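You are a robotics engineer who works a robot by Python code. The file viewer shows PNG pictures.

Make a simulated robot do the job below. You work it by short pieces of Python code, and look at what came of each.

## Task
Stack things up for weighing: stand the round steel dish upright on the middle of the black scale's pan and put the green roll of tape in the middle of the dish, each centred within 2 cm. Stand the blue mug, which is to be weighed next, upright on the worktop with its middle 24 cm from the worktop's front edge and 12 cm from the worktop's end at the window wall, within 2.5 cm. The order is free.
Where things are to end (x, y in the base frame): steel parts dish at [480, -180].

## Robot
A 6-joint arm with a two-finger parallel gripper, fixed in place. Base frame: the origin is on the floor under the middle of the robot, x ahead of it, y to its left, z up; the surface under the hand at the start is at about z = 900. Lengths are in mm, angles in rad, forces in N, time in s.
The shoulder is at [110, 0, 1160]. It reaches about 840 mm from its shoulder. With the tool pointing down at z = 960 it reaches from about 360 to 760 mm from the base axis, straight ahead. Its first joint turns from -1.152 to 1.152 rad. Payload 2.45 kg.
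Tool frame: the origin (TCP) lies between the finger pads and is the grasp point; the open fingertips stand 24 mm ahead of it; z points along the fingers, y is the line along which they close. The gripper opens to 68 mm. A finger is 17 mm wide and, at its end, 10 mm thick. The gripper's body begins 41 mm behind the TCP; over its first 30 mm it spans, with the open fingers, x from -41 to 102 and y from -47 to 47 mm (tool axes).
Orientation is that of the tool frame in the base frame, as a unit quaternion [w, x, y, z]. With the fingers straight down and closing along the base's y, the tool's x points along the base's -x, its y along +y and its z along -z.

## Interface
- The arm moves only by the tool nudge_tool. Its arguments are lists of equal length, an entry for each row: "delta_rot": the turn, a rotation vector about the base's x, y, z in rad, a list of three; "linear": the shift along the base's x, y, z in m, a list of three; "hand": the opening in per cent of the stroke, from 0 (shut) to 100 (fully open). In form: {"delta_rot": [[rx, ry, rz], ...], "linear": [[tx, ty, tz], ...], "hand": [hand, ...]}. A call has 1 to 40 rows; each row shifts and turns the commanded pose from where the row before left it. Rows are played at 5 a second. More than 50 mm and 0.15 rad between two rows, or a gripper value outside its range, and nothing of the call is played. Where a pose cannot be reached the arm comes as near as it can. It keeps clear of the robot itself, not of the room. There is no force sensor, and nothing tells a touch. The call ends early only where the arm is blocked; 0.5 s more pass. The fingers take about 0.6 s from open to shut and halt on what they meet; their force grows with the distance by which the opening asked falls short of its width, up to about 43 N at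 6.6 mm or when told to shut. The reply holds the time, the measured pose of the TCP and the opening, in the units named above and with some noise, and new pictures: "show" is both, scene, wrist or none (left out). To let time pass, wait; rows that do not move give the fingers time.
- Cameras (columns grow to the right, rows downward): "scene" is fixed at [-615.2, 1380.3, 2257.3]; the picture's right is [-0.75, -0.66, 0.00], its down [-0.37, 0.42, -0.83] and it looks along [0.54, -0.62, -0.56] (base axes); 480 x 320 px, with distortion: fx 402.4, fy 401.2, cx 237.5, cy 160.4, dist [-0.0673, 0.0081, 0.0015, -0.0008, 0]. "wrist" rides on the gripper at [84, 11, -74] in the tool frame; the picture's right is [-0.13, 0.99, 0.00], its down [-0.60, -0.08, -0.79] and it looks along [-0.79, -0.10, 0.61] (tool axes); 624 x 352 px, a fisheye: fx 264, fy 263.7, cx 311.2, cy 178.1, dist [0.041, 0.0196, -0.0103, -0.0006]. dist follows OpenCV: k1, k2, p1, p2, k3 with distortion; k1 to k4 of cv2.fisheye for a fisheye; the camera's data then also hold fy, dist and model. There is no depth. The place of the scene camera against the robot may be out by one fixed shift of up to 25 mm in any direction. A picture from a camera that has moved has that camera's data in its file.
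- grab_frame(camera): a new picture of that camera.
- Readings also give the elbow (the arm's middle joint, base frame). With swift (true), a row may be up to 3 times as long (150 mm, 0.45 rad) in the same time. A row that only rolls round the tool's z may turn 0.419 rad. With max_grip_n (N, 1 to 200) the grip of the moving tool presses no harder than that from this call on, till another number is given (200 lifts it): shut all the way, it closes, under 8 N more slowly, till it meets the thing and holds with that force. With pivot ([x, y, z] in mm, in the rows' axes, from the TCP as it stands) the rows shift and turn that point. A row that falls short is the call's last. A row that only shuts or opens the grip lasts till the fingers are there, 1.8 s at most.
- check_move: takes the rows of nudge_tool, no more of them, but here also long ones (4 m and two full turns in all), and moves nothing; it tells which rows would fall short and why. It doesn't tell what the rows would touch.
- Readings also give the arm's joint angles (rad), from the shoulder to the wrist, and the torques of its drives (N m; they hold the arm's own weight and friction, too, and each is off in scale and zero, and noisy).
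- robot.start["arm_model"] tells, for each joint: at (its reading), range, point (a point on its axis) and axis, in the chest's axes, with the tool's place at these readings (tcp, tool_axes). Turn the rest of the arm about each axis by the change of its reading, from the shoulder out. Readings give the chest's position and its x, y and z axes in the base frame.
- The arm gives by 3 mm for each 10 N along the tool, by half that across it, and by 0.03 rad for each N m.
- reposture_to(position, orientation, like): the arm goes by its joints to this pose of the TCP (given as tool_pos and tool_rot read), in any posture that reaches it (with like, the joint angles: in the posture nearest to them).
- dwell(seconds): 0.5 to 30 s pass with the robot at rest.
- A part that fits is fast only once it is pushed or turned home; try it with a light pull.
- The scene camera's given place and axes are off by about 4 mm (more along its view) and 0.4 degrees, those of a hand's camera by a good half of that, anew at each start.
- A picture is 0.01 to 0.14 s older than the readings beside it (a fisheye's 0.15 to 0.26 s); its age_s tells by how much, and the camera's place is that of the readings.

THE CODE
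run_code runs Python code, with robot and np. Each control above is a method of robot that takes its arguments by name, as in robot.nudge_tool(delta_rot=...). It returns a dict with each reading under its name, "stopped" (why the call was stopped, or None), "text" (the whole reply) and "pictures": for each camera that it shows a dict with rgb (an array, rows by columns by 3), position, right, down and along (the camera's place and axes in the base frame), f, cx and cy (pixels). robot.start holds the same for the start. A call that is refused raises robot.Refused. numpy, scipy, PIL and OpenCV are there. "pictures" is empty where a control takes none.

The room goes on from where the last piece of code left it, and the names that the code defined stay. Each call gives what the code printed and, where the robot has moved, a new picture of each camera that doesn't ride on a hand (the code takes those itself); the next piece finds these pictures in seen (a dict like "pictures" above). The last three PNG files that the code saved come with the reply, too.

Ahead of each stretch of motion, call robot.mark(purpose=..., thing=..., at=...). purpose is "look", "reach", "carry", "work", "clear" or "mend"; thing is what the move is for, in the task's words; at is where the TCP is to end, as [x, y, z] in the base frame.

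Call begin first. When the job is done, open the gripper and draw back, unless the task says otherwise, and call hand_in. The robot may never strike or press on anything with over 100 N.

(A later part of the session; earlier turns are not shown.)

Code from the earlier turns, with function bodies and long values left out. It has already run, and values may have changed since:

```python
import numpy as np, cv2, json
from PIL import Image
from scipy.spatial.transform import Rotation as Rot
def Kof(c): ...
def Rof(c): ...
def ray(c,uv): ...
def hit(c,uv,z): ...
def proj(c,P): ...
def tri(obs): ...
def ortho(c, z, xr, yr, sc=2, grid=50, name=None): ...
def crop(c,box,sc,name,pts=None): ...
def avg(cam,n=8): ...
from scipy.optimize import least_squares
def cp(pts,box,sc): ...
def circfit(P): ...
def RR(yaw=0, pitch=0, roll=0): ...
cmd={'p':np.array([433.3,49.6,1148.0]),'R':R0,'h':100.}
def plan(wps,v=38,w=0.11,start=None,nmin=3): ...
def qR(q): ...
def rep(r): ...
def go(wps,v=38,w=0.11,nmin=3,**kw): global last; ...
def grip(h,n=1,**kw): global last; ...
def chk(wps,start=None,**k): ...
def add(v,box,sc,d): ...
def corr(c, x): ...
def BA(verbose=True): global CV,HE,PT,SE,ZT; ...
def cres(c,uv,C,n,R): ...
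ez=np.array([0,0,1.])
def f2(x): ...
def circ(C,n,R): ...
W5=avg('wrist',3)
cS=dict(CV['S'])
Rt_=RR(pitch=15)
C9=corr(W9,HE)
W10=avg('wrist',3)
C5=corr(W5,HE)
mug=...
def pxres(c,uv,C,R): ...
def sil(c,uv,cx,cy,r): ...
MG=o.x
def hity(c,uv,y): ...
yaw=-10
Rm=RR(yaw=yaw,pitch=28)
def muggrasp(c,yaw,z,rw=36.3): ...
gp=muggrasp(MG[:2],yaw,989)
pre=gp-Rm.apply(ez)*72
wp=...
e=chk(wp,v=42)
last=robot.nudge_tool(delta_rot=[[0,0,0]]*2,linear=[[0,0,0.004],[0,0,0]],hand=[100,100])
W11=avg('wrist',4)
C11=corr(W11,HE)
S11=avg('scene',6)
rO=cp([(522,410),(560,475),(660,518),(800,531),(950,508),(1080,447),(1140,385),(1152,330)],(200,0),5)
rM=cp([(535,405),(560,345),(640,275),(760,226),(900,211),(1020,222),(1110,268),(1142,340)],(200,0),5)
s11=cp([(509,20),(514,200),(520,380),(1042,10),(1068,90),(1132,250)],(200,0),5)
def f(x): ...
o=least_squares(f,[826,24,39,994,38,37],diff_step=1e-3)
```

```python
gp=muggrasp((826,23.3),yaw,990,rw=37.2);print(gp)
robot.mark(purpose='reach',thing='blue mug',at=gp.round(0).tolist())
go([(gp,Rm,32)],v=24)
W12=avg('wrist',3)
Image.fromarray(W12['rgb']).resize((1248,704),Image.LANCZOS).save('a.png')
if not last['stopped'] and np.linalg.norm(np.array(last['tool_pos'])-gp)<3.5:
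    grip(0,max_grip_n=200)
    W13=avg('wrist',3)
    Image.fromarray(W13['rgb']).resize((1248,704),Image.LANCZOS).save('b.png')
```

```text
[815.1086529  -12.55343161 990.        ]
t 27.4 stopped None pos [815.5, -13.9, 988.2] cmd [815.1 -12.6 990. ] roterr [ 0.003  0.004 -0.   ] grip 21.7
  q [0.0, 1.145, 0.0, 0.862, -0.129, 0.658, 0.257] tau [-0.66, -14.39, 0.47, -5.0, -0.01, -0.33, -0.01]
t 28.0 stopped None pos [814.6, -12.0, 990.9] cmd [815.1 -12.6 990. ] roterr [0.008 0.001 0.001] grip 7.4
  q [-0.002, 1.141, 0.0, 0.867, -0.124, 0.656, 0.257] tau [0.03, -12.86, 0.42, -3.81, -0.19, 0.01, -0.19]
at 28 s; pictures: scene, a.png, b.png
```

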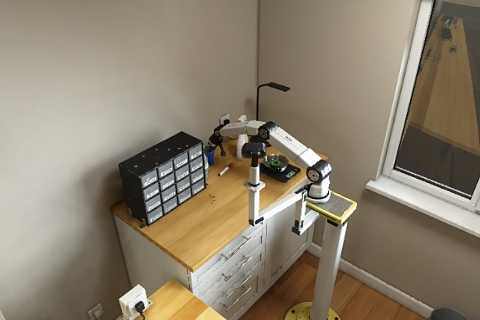

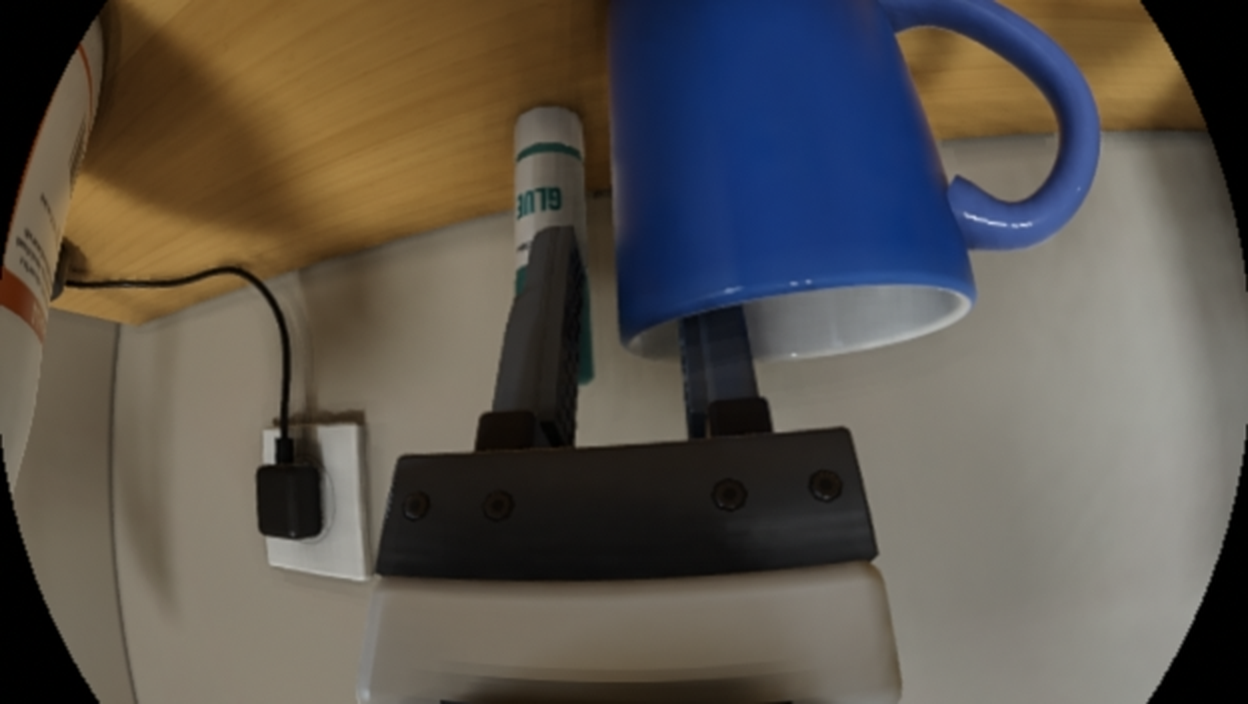

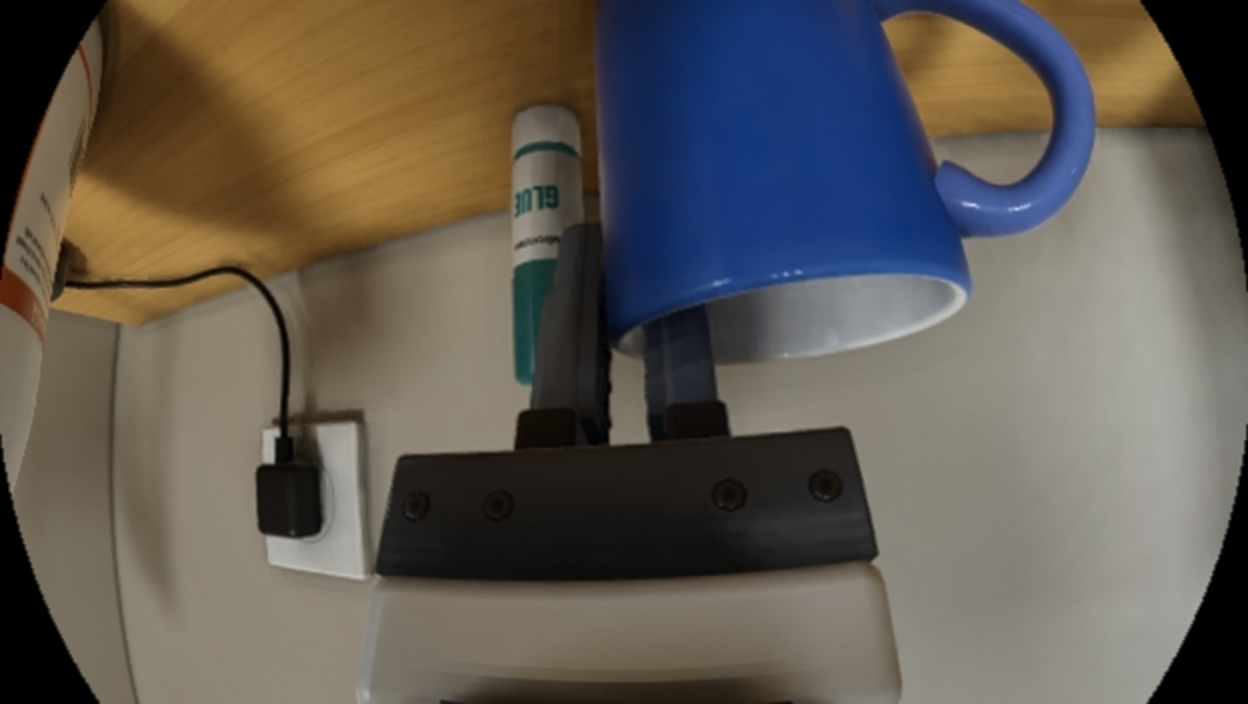

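```python
def mw(c,yaw,dz): return (muggrasp(c,yaw,990+dz,rw=37.2),RR(yaw=yaw,pitch=28),0)
wp=[mw((819,22),-10,32),mw((735,8),-10,78),mw((625,-15),-17,98),mw((575,-150),-25,102),mw((553,-315),-30,88),mw((548,-376),-30,32)]
chk(wp,v=36)
fin=mw((548,-376),-30,0)[0]
robot.mark(purpose='carry',thing='blue mug',at=fin.round(0).tolist())
go(wp,v=36)
W14=avg('wrist',4); C14=corr(W14,HE); S14=avg('scene',6)
Image.fromarray(W14['rgb']).resize((1248,704),Image.LANCZOS).save('a.png')
Image.fromarray(((W14['rgb'].astype(int)+W13['rgb'])//2).astype(np.uint8)).resize((1248,704),Image.LANCZOS).save('b.png')
crop(S14,(190,70,340,200),8,'c.png')
```

```text
20 every row is in reach
t 32.4 stopped None pos [525.0, -404.0, 1021.4] cmd [ 525.5 -406.  1022. ] roterr [ 0.     0.003 -0.   ] grip 7.4
  q [0.813, 0.695, 0.0, 1.607, 0.353, 0.393, -0.585] tau [-0.59, -13.52, 0.45, -5.3, 0.19, -0.39, 0.08]
at 32 s; pictures: scene, a.png, b.png, c.png
```

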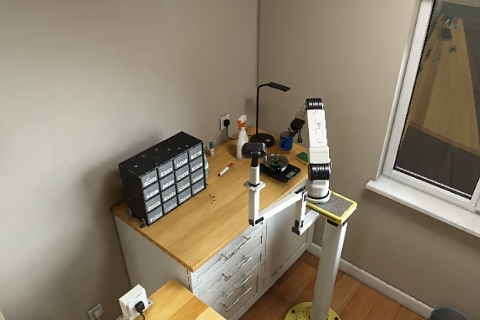

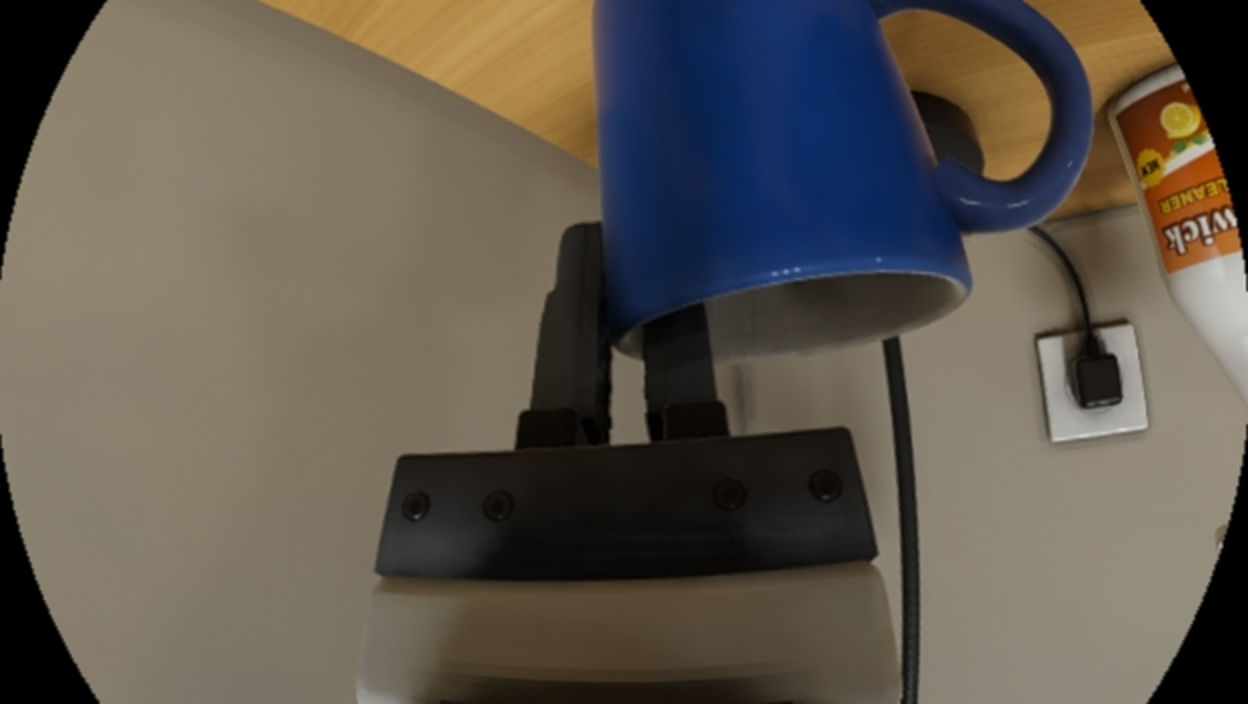

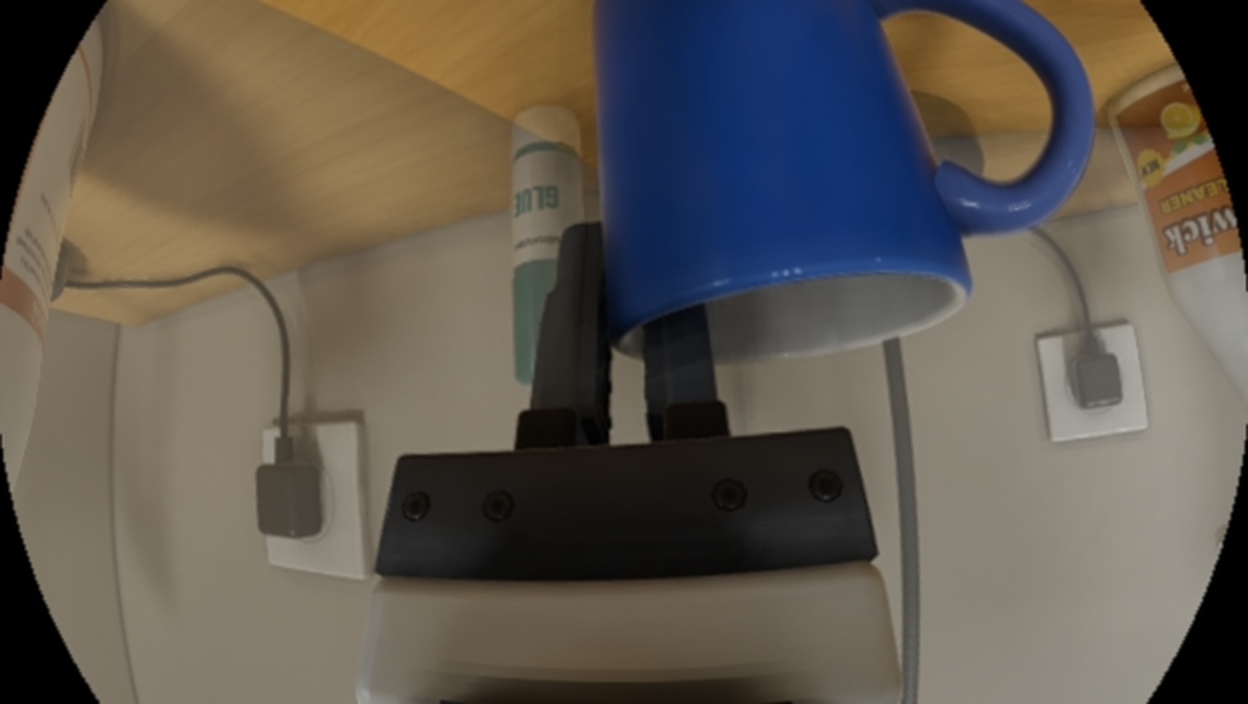

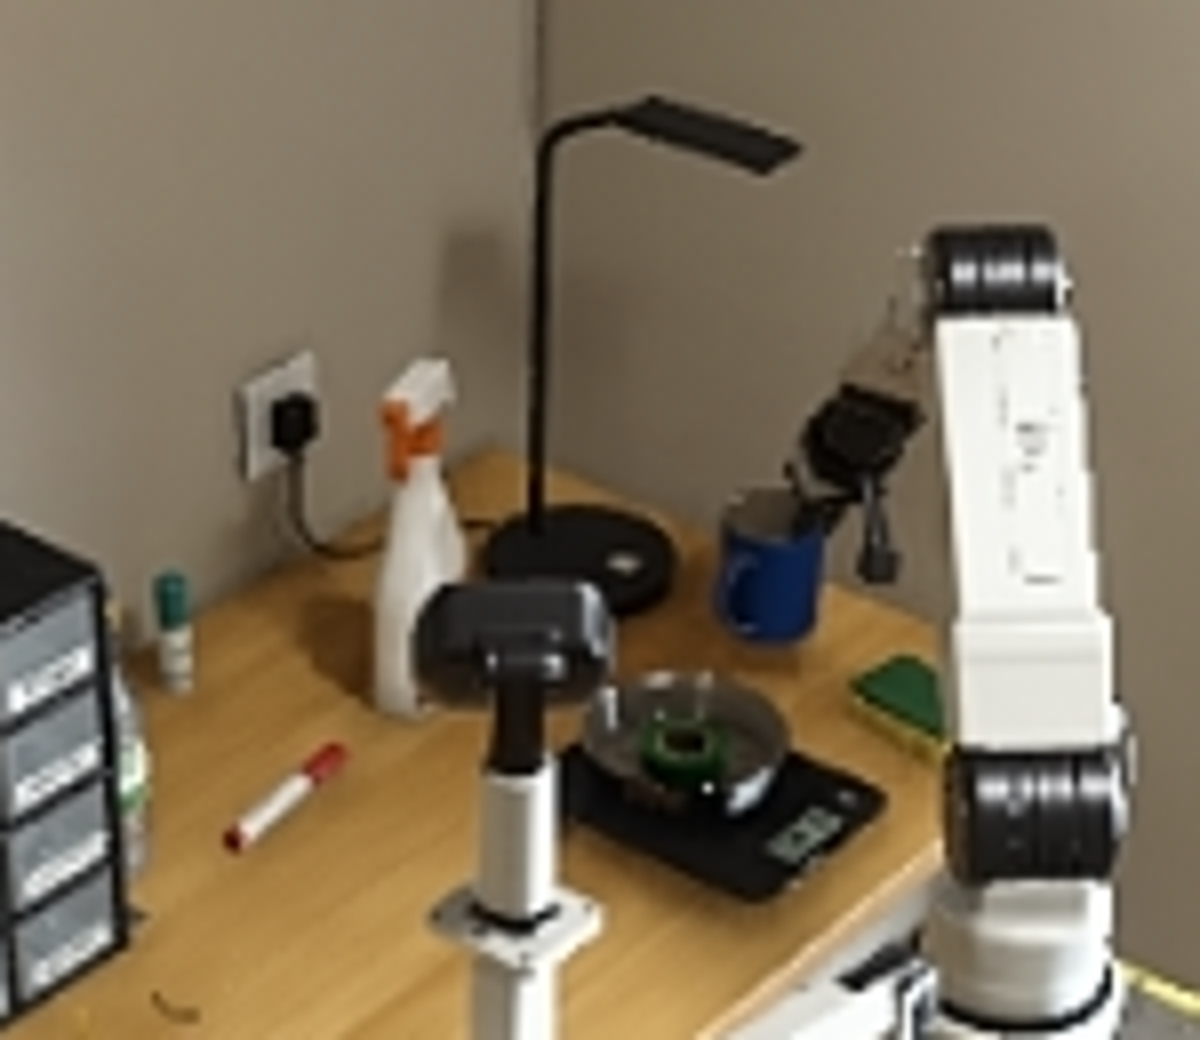

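```python
print('wall',hit(C14,cp([(232,2),(350,42),(470,100),(590,165)],(0,0),2),ZT).round(0))
print('wall9',hit(C9,cp([(20,200),(160,295),(310,387)],(0,0),2),ZT).round(0))
print('back',hit(C11,cp([(175,267),(330,201),(500,146),(960,66),(1130,61)],(0,0),2),ZT).round(0))
s14=cp([(594,20),(599,140),(605,270),(880,25),(915,110),(968,265)],(0,0),2)
r14=cp([(625,338),(700,301),(800,276),(900,271),(950,279),(968,295),(930,325),(850,347),(760,360)],(0,0),2)
def f(x):
    C=x[:3];n=np.array([x[3],x[4],1]);n/=np.linalg.norm(n)
    d=ray(C14,s14);m=np.cross(d,n);m/=np.linalg.norm(m,axis=1)[:,None]
    t=np.linspace(0,2*np.pi,3000);a=np.cross(n,[0,1,0]);a/=np.linalg.norm(a);b=np.cross(n,a)
    q=proj(C14,C+38.4*(np.outer(np.cos(t),a)+np.outer(np.sin(t),b)))
    return np.r_[np.abs(m@(C-C14['position']))-39.6,[0.4*np.min(np.linalg.norm(q-u,axis=1)) for u in r14]]
o=least_squares(f,[548,-376,1027,0.001,0.001],x_scale=[1,1,1,.01,.01],diff_step=[1e-4,1e-4,1e-4,.5,.5]);print(o.x.round(3),o.fun.round(1))
n=np.array([o.x[3],o.x[4],1]);print('base',o.x[:3]-96*n)
cS['rgb']=S14['rgb']
crop(S14,(265,120,305,165),22,'a.png',proj(cS,np.vstack([circ(o.x[:3],ez,39.6),circ(o.x[:3]-95*n,ez,38)])))
```

```text
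wall [[ 444. -506.  899.]
 [ 491. -500.  899.]
 [ 550. -500.  899.]
 [ 632. -500.  899.]]
wall9 [[ 450. -501.  899.]
 [ 565. -498.  899.]
 [ 744. -500.  899.]]
back [[ 918. -491.  899.]
 [ 919. -257.  899.]
 [ 920. -114.  899.]
 [ 919.  154.  899.]
 [ 916.  269.  899.]]
[ 548.535 -376.328 1027.056   -0.01     0.035] [-0.9  0.2  1.1 -0.7 -0.4  0.6  0.3  0.4  0.2  0.   0.   0.5  0.2  0.4
  0.6]
base [ 549.46335657 -379.71159504  931.05638328]
at 32 s; pictures: a.png
```

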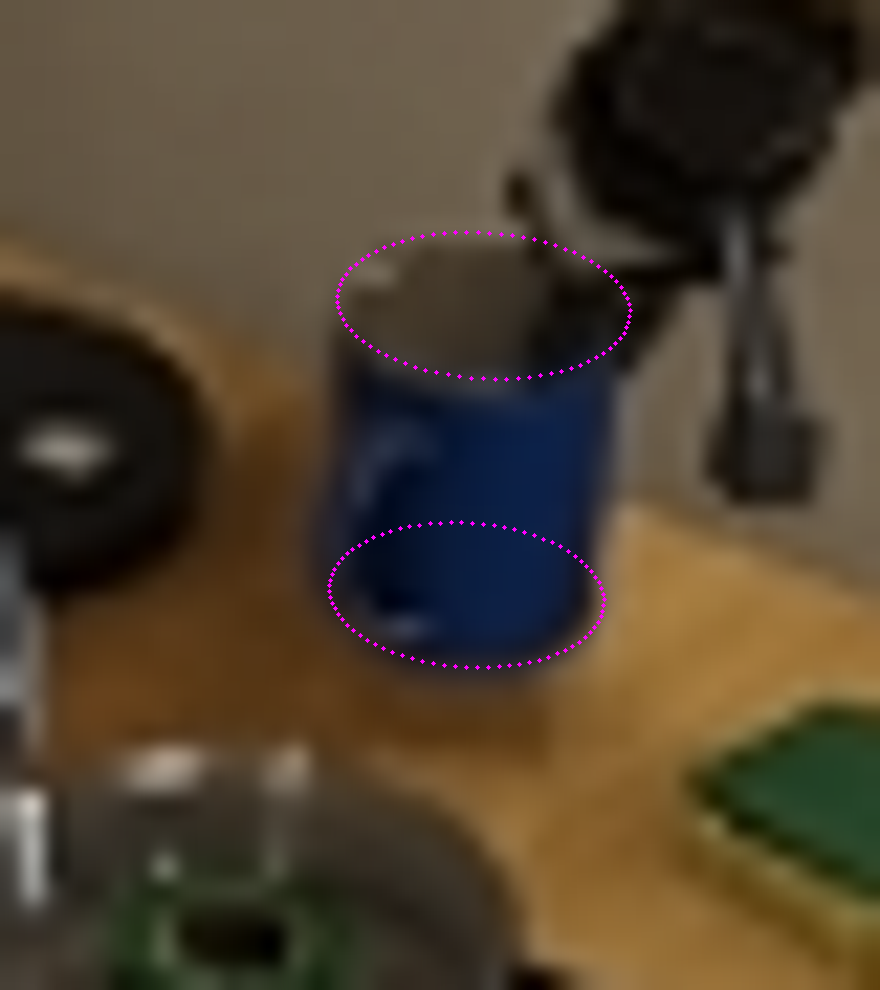

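```python
Rf=Rot.from_rotvec([0.03,0.008,0])*cmd['R']
pf=np.array([525.8,-407,989.5])
robot.mark(purpose='carry',thing='blue mug',at=pf.round(0).tolist())
go([(pf,Rf,0)],v=12)
W15=avg('wrist',2)
Image.fromarray(W15['rgb']).resize((1248,704),Image.LANCZOS).save('a.png')
```

```text
t 33.8 stopped None pos [524.8, -407.2, 989.2] cmd [ 525.8 -407.   989.5] roterr [ 0.001 -0.002 -0.001] grip 7.4
  q [0.822, 0.77, 0.0, 1.581, 0.429, 0.379, -0.658] tau [-0.77, -12.83, 0.48, -4.32, 0.28, -0.2, -0.02]
at 34 s; pictures: scene, a.png
```

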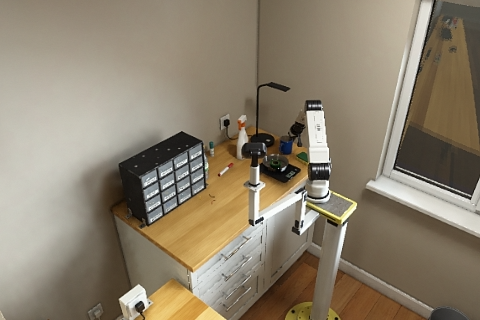

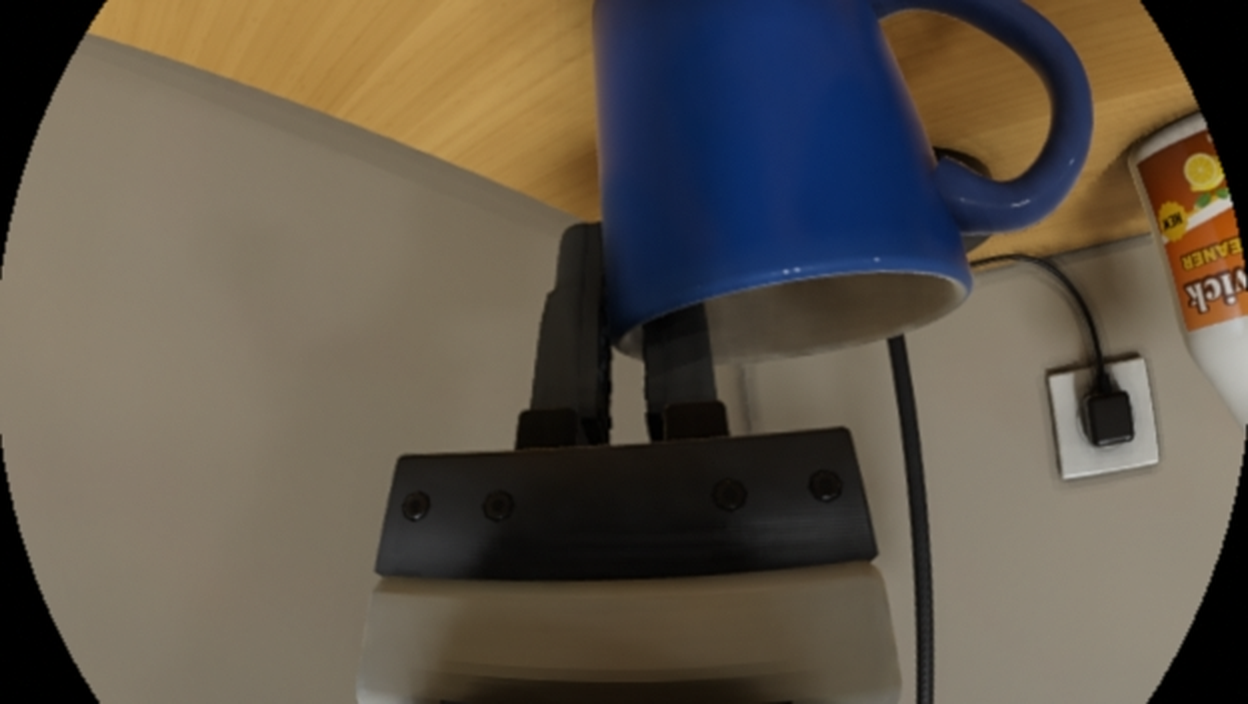

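```python
end=np.array([435,-290,1140.])
robot.mark(purpose='clear',thing='blue mug',at=end.tolist())
grip(34)
up=pf-Rf.apply(ez)*30+[0,0,30]
wp=[(up,Rf,36),(end,RR(yaw=0,pitch=0),100)]
chk(wp,v=34)
go(wp,v=34)
W16=avg('wrist',4); C16=corr(W16,HE); S16=avg('scene',6)
Image.fromarray(W16['rgb']).resize((1248,704),Image.LANCZOS).save('a.png')
ortho(C16,950,(350,750),(-520,-60),2.5,name='b.png')
crop(S16,(190,70,340,200),8,'c.png')
```

```text
t 34.4 stopped None pos [525.1, -407.2, 989.0] cmd [ 525.8 -407.   989.5] roterr [ 0.    -0.004 -0.001] grip 23.5
  q [0.822, 0.771, 0.0, 1.581, 0.431, 0.375, -0.661] tau [-0.66, -11.49, 0.51, -4.05, 0.18, -0.21, -0.05]
11 every row is in reach
t 37.1 stopped None pos [433.4, -290.1, 1140.4] cmd [ 435. -290. 1140.] roterr [-0.    -0.     0.002] grip 66.4
  q [0.73, 0.295, 0.0, 1.773, 0.002, 1.075, -0.731] tau [-0.58, -7.94, 0.44, -4.89, 0.09, 0.13, 0.03]
at 37 s; pictures: scene, a.png, b.png, c.png
```

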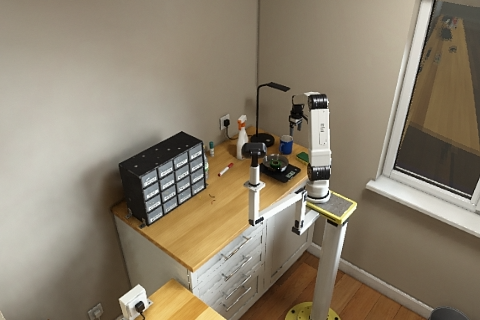

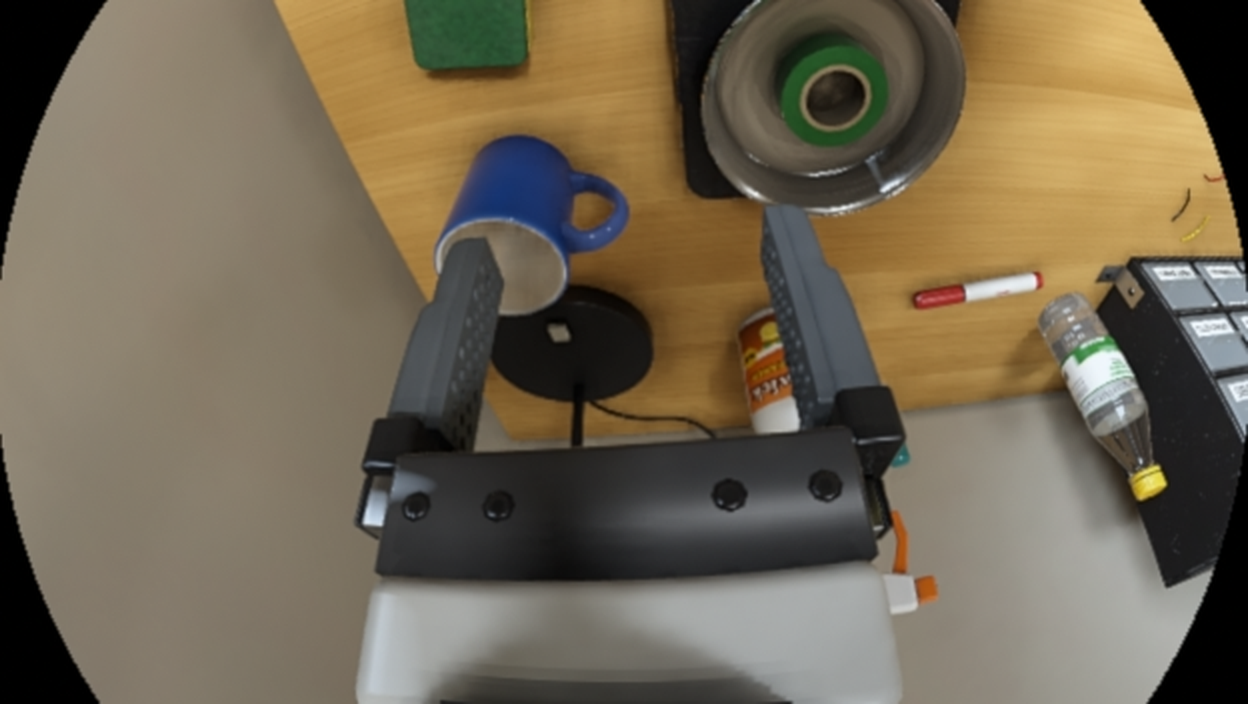

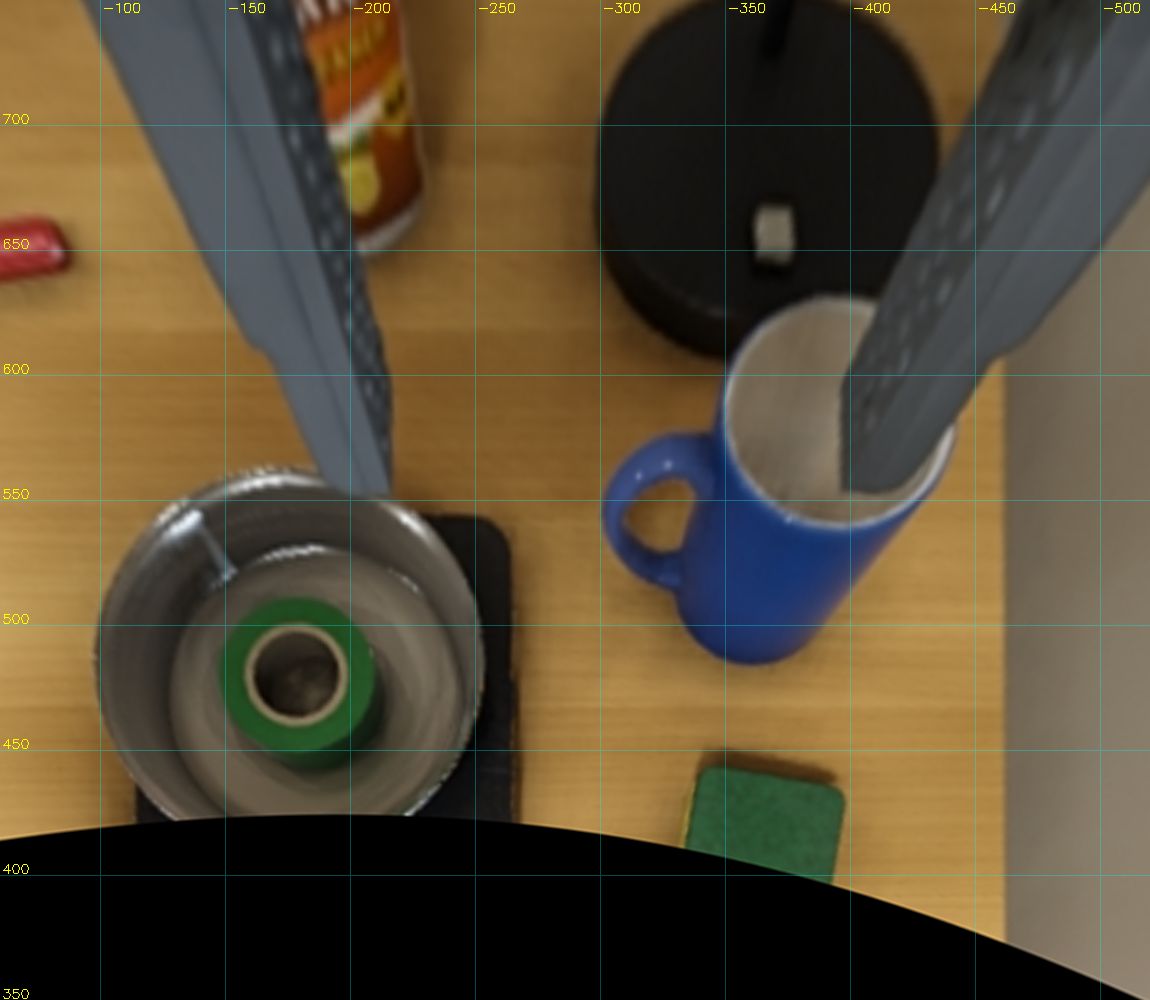

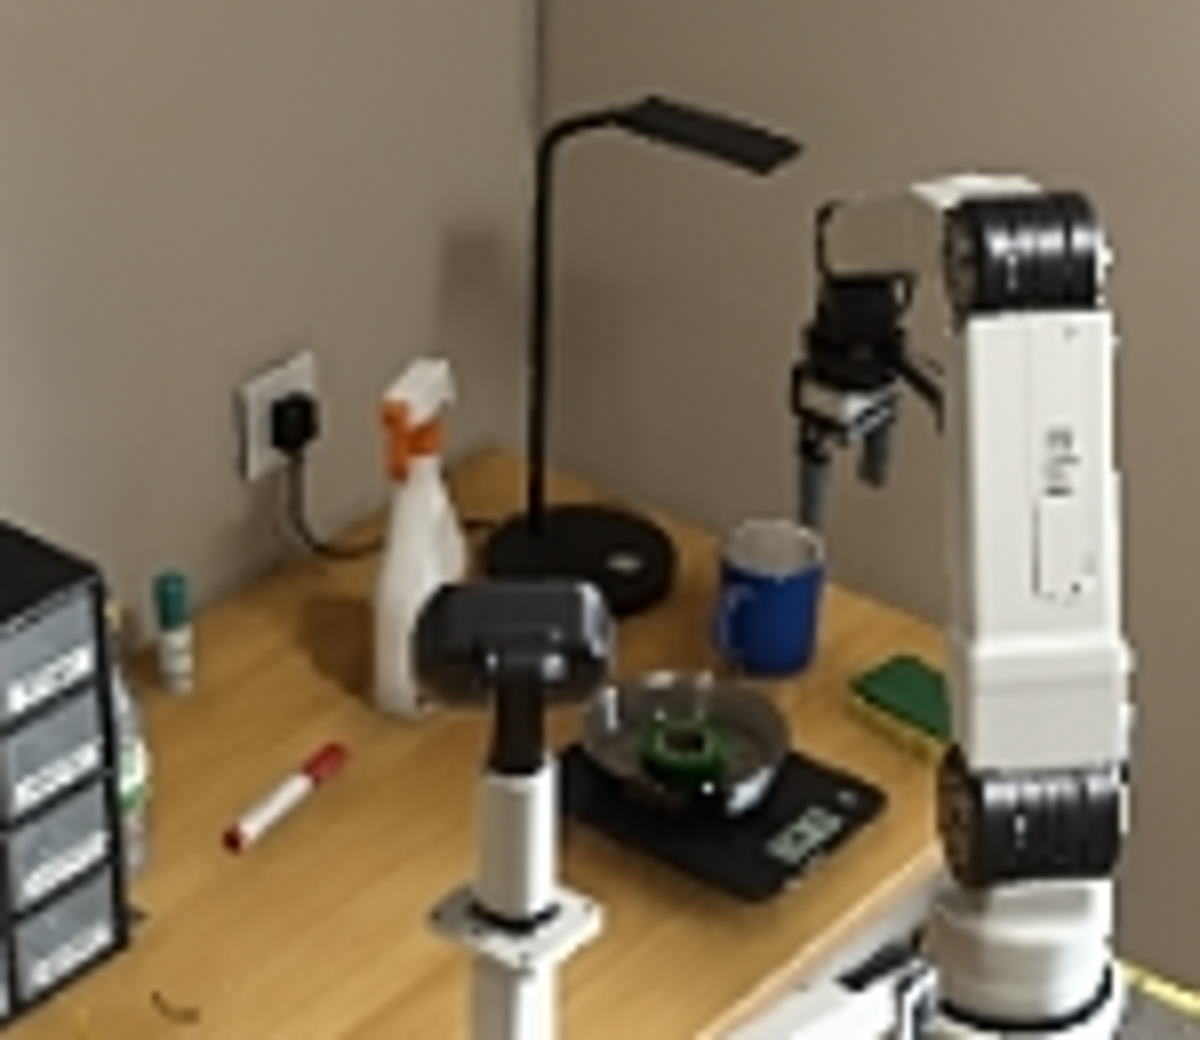

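```python
def back(px,z):
    px=np.array(px,float);P=np.c_[750-px[:,1]/2.5,-60-px[:,0]/2.5,np.full(len(px),950.)]
    return hit(C16,proj(C16,P),z)
print('mug',circfit(back([(722,410),(755,330),(840,295),(955,430),(920,500),(840,530),(760,500)],995.5)))
print('dish',circfit(back([(95,660),(150,525),(280,466),(420,512),(484,660),(440,790),(140,785)],958)))
print('tape',circfit(back([(219,672),(297,597),(376,672),(297,752)],950.5)))
print('wall',back([(1005,400),(1005,700),(1005,920)],ZT).round(0))
```

```text
mug [ 544.9 -375.8   39.1    0.2]
dish [ 481.6 -179.4   75.9    0.5]
tape [ 480.  -179.2   31.2    0.2]
wall [[ 635. -497.  899.]
 [ 493. -497.  899.]
 [ 388. -497.  899.]]
at 37 s; pictures: none, as the robot has not moved
```

Request:
hand_in()

```text
Handed in.
```

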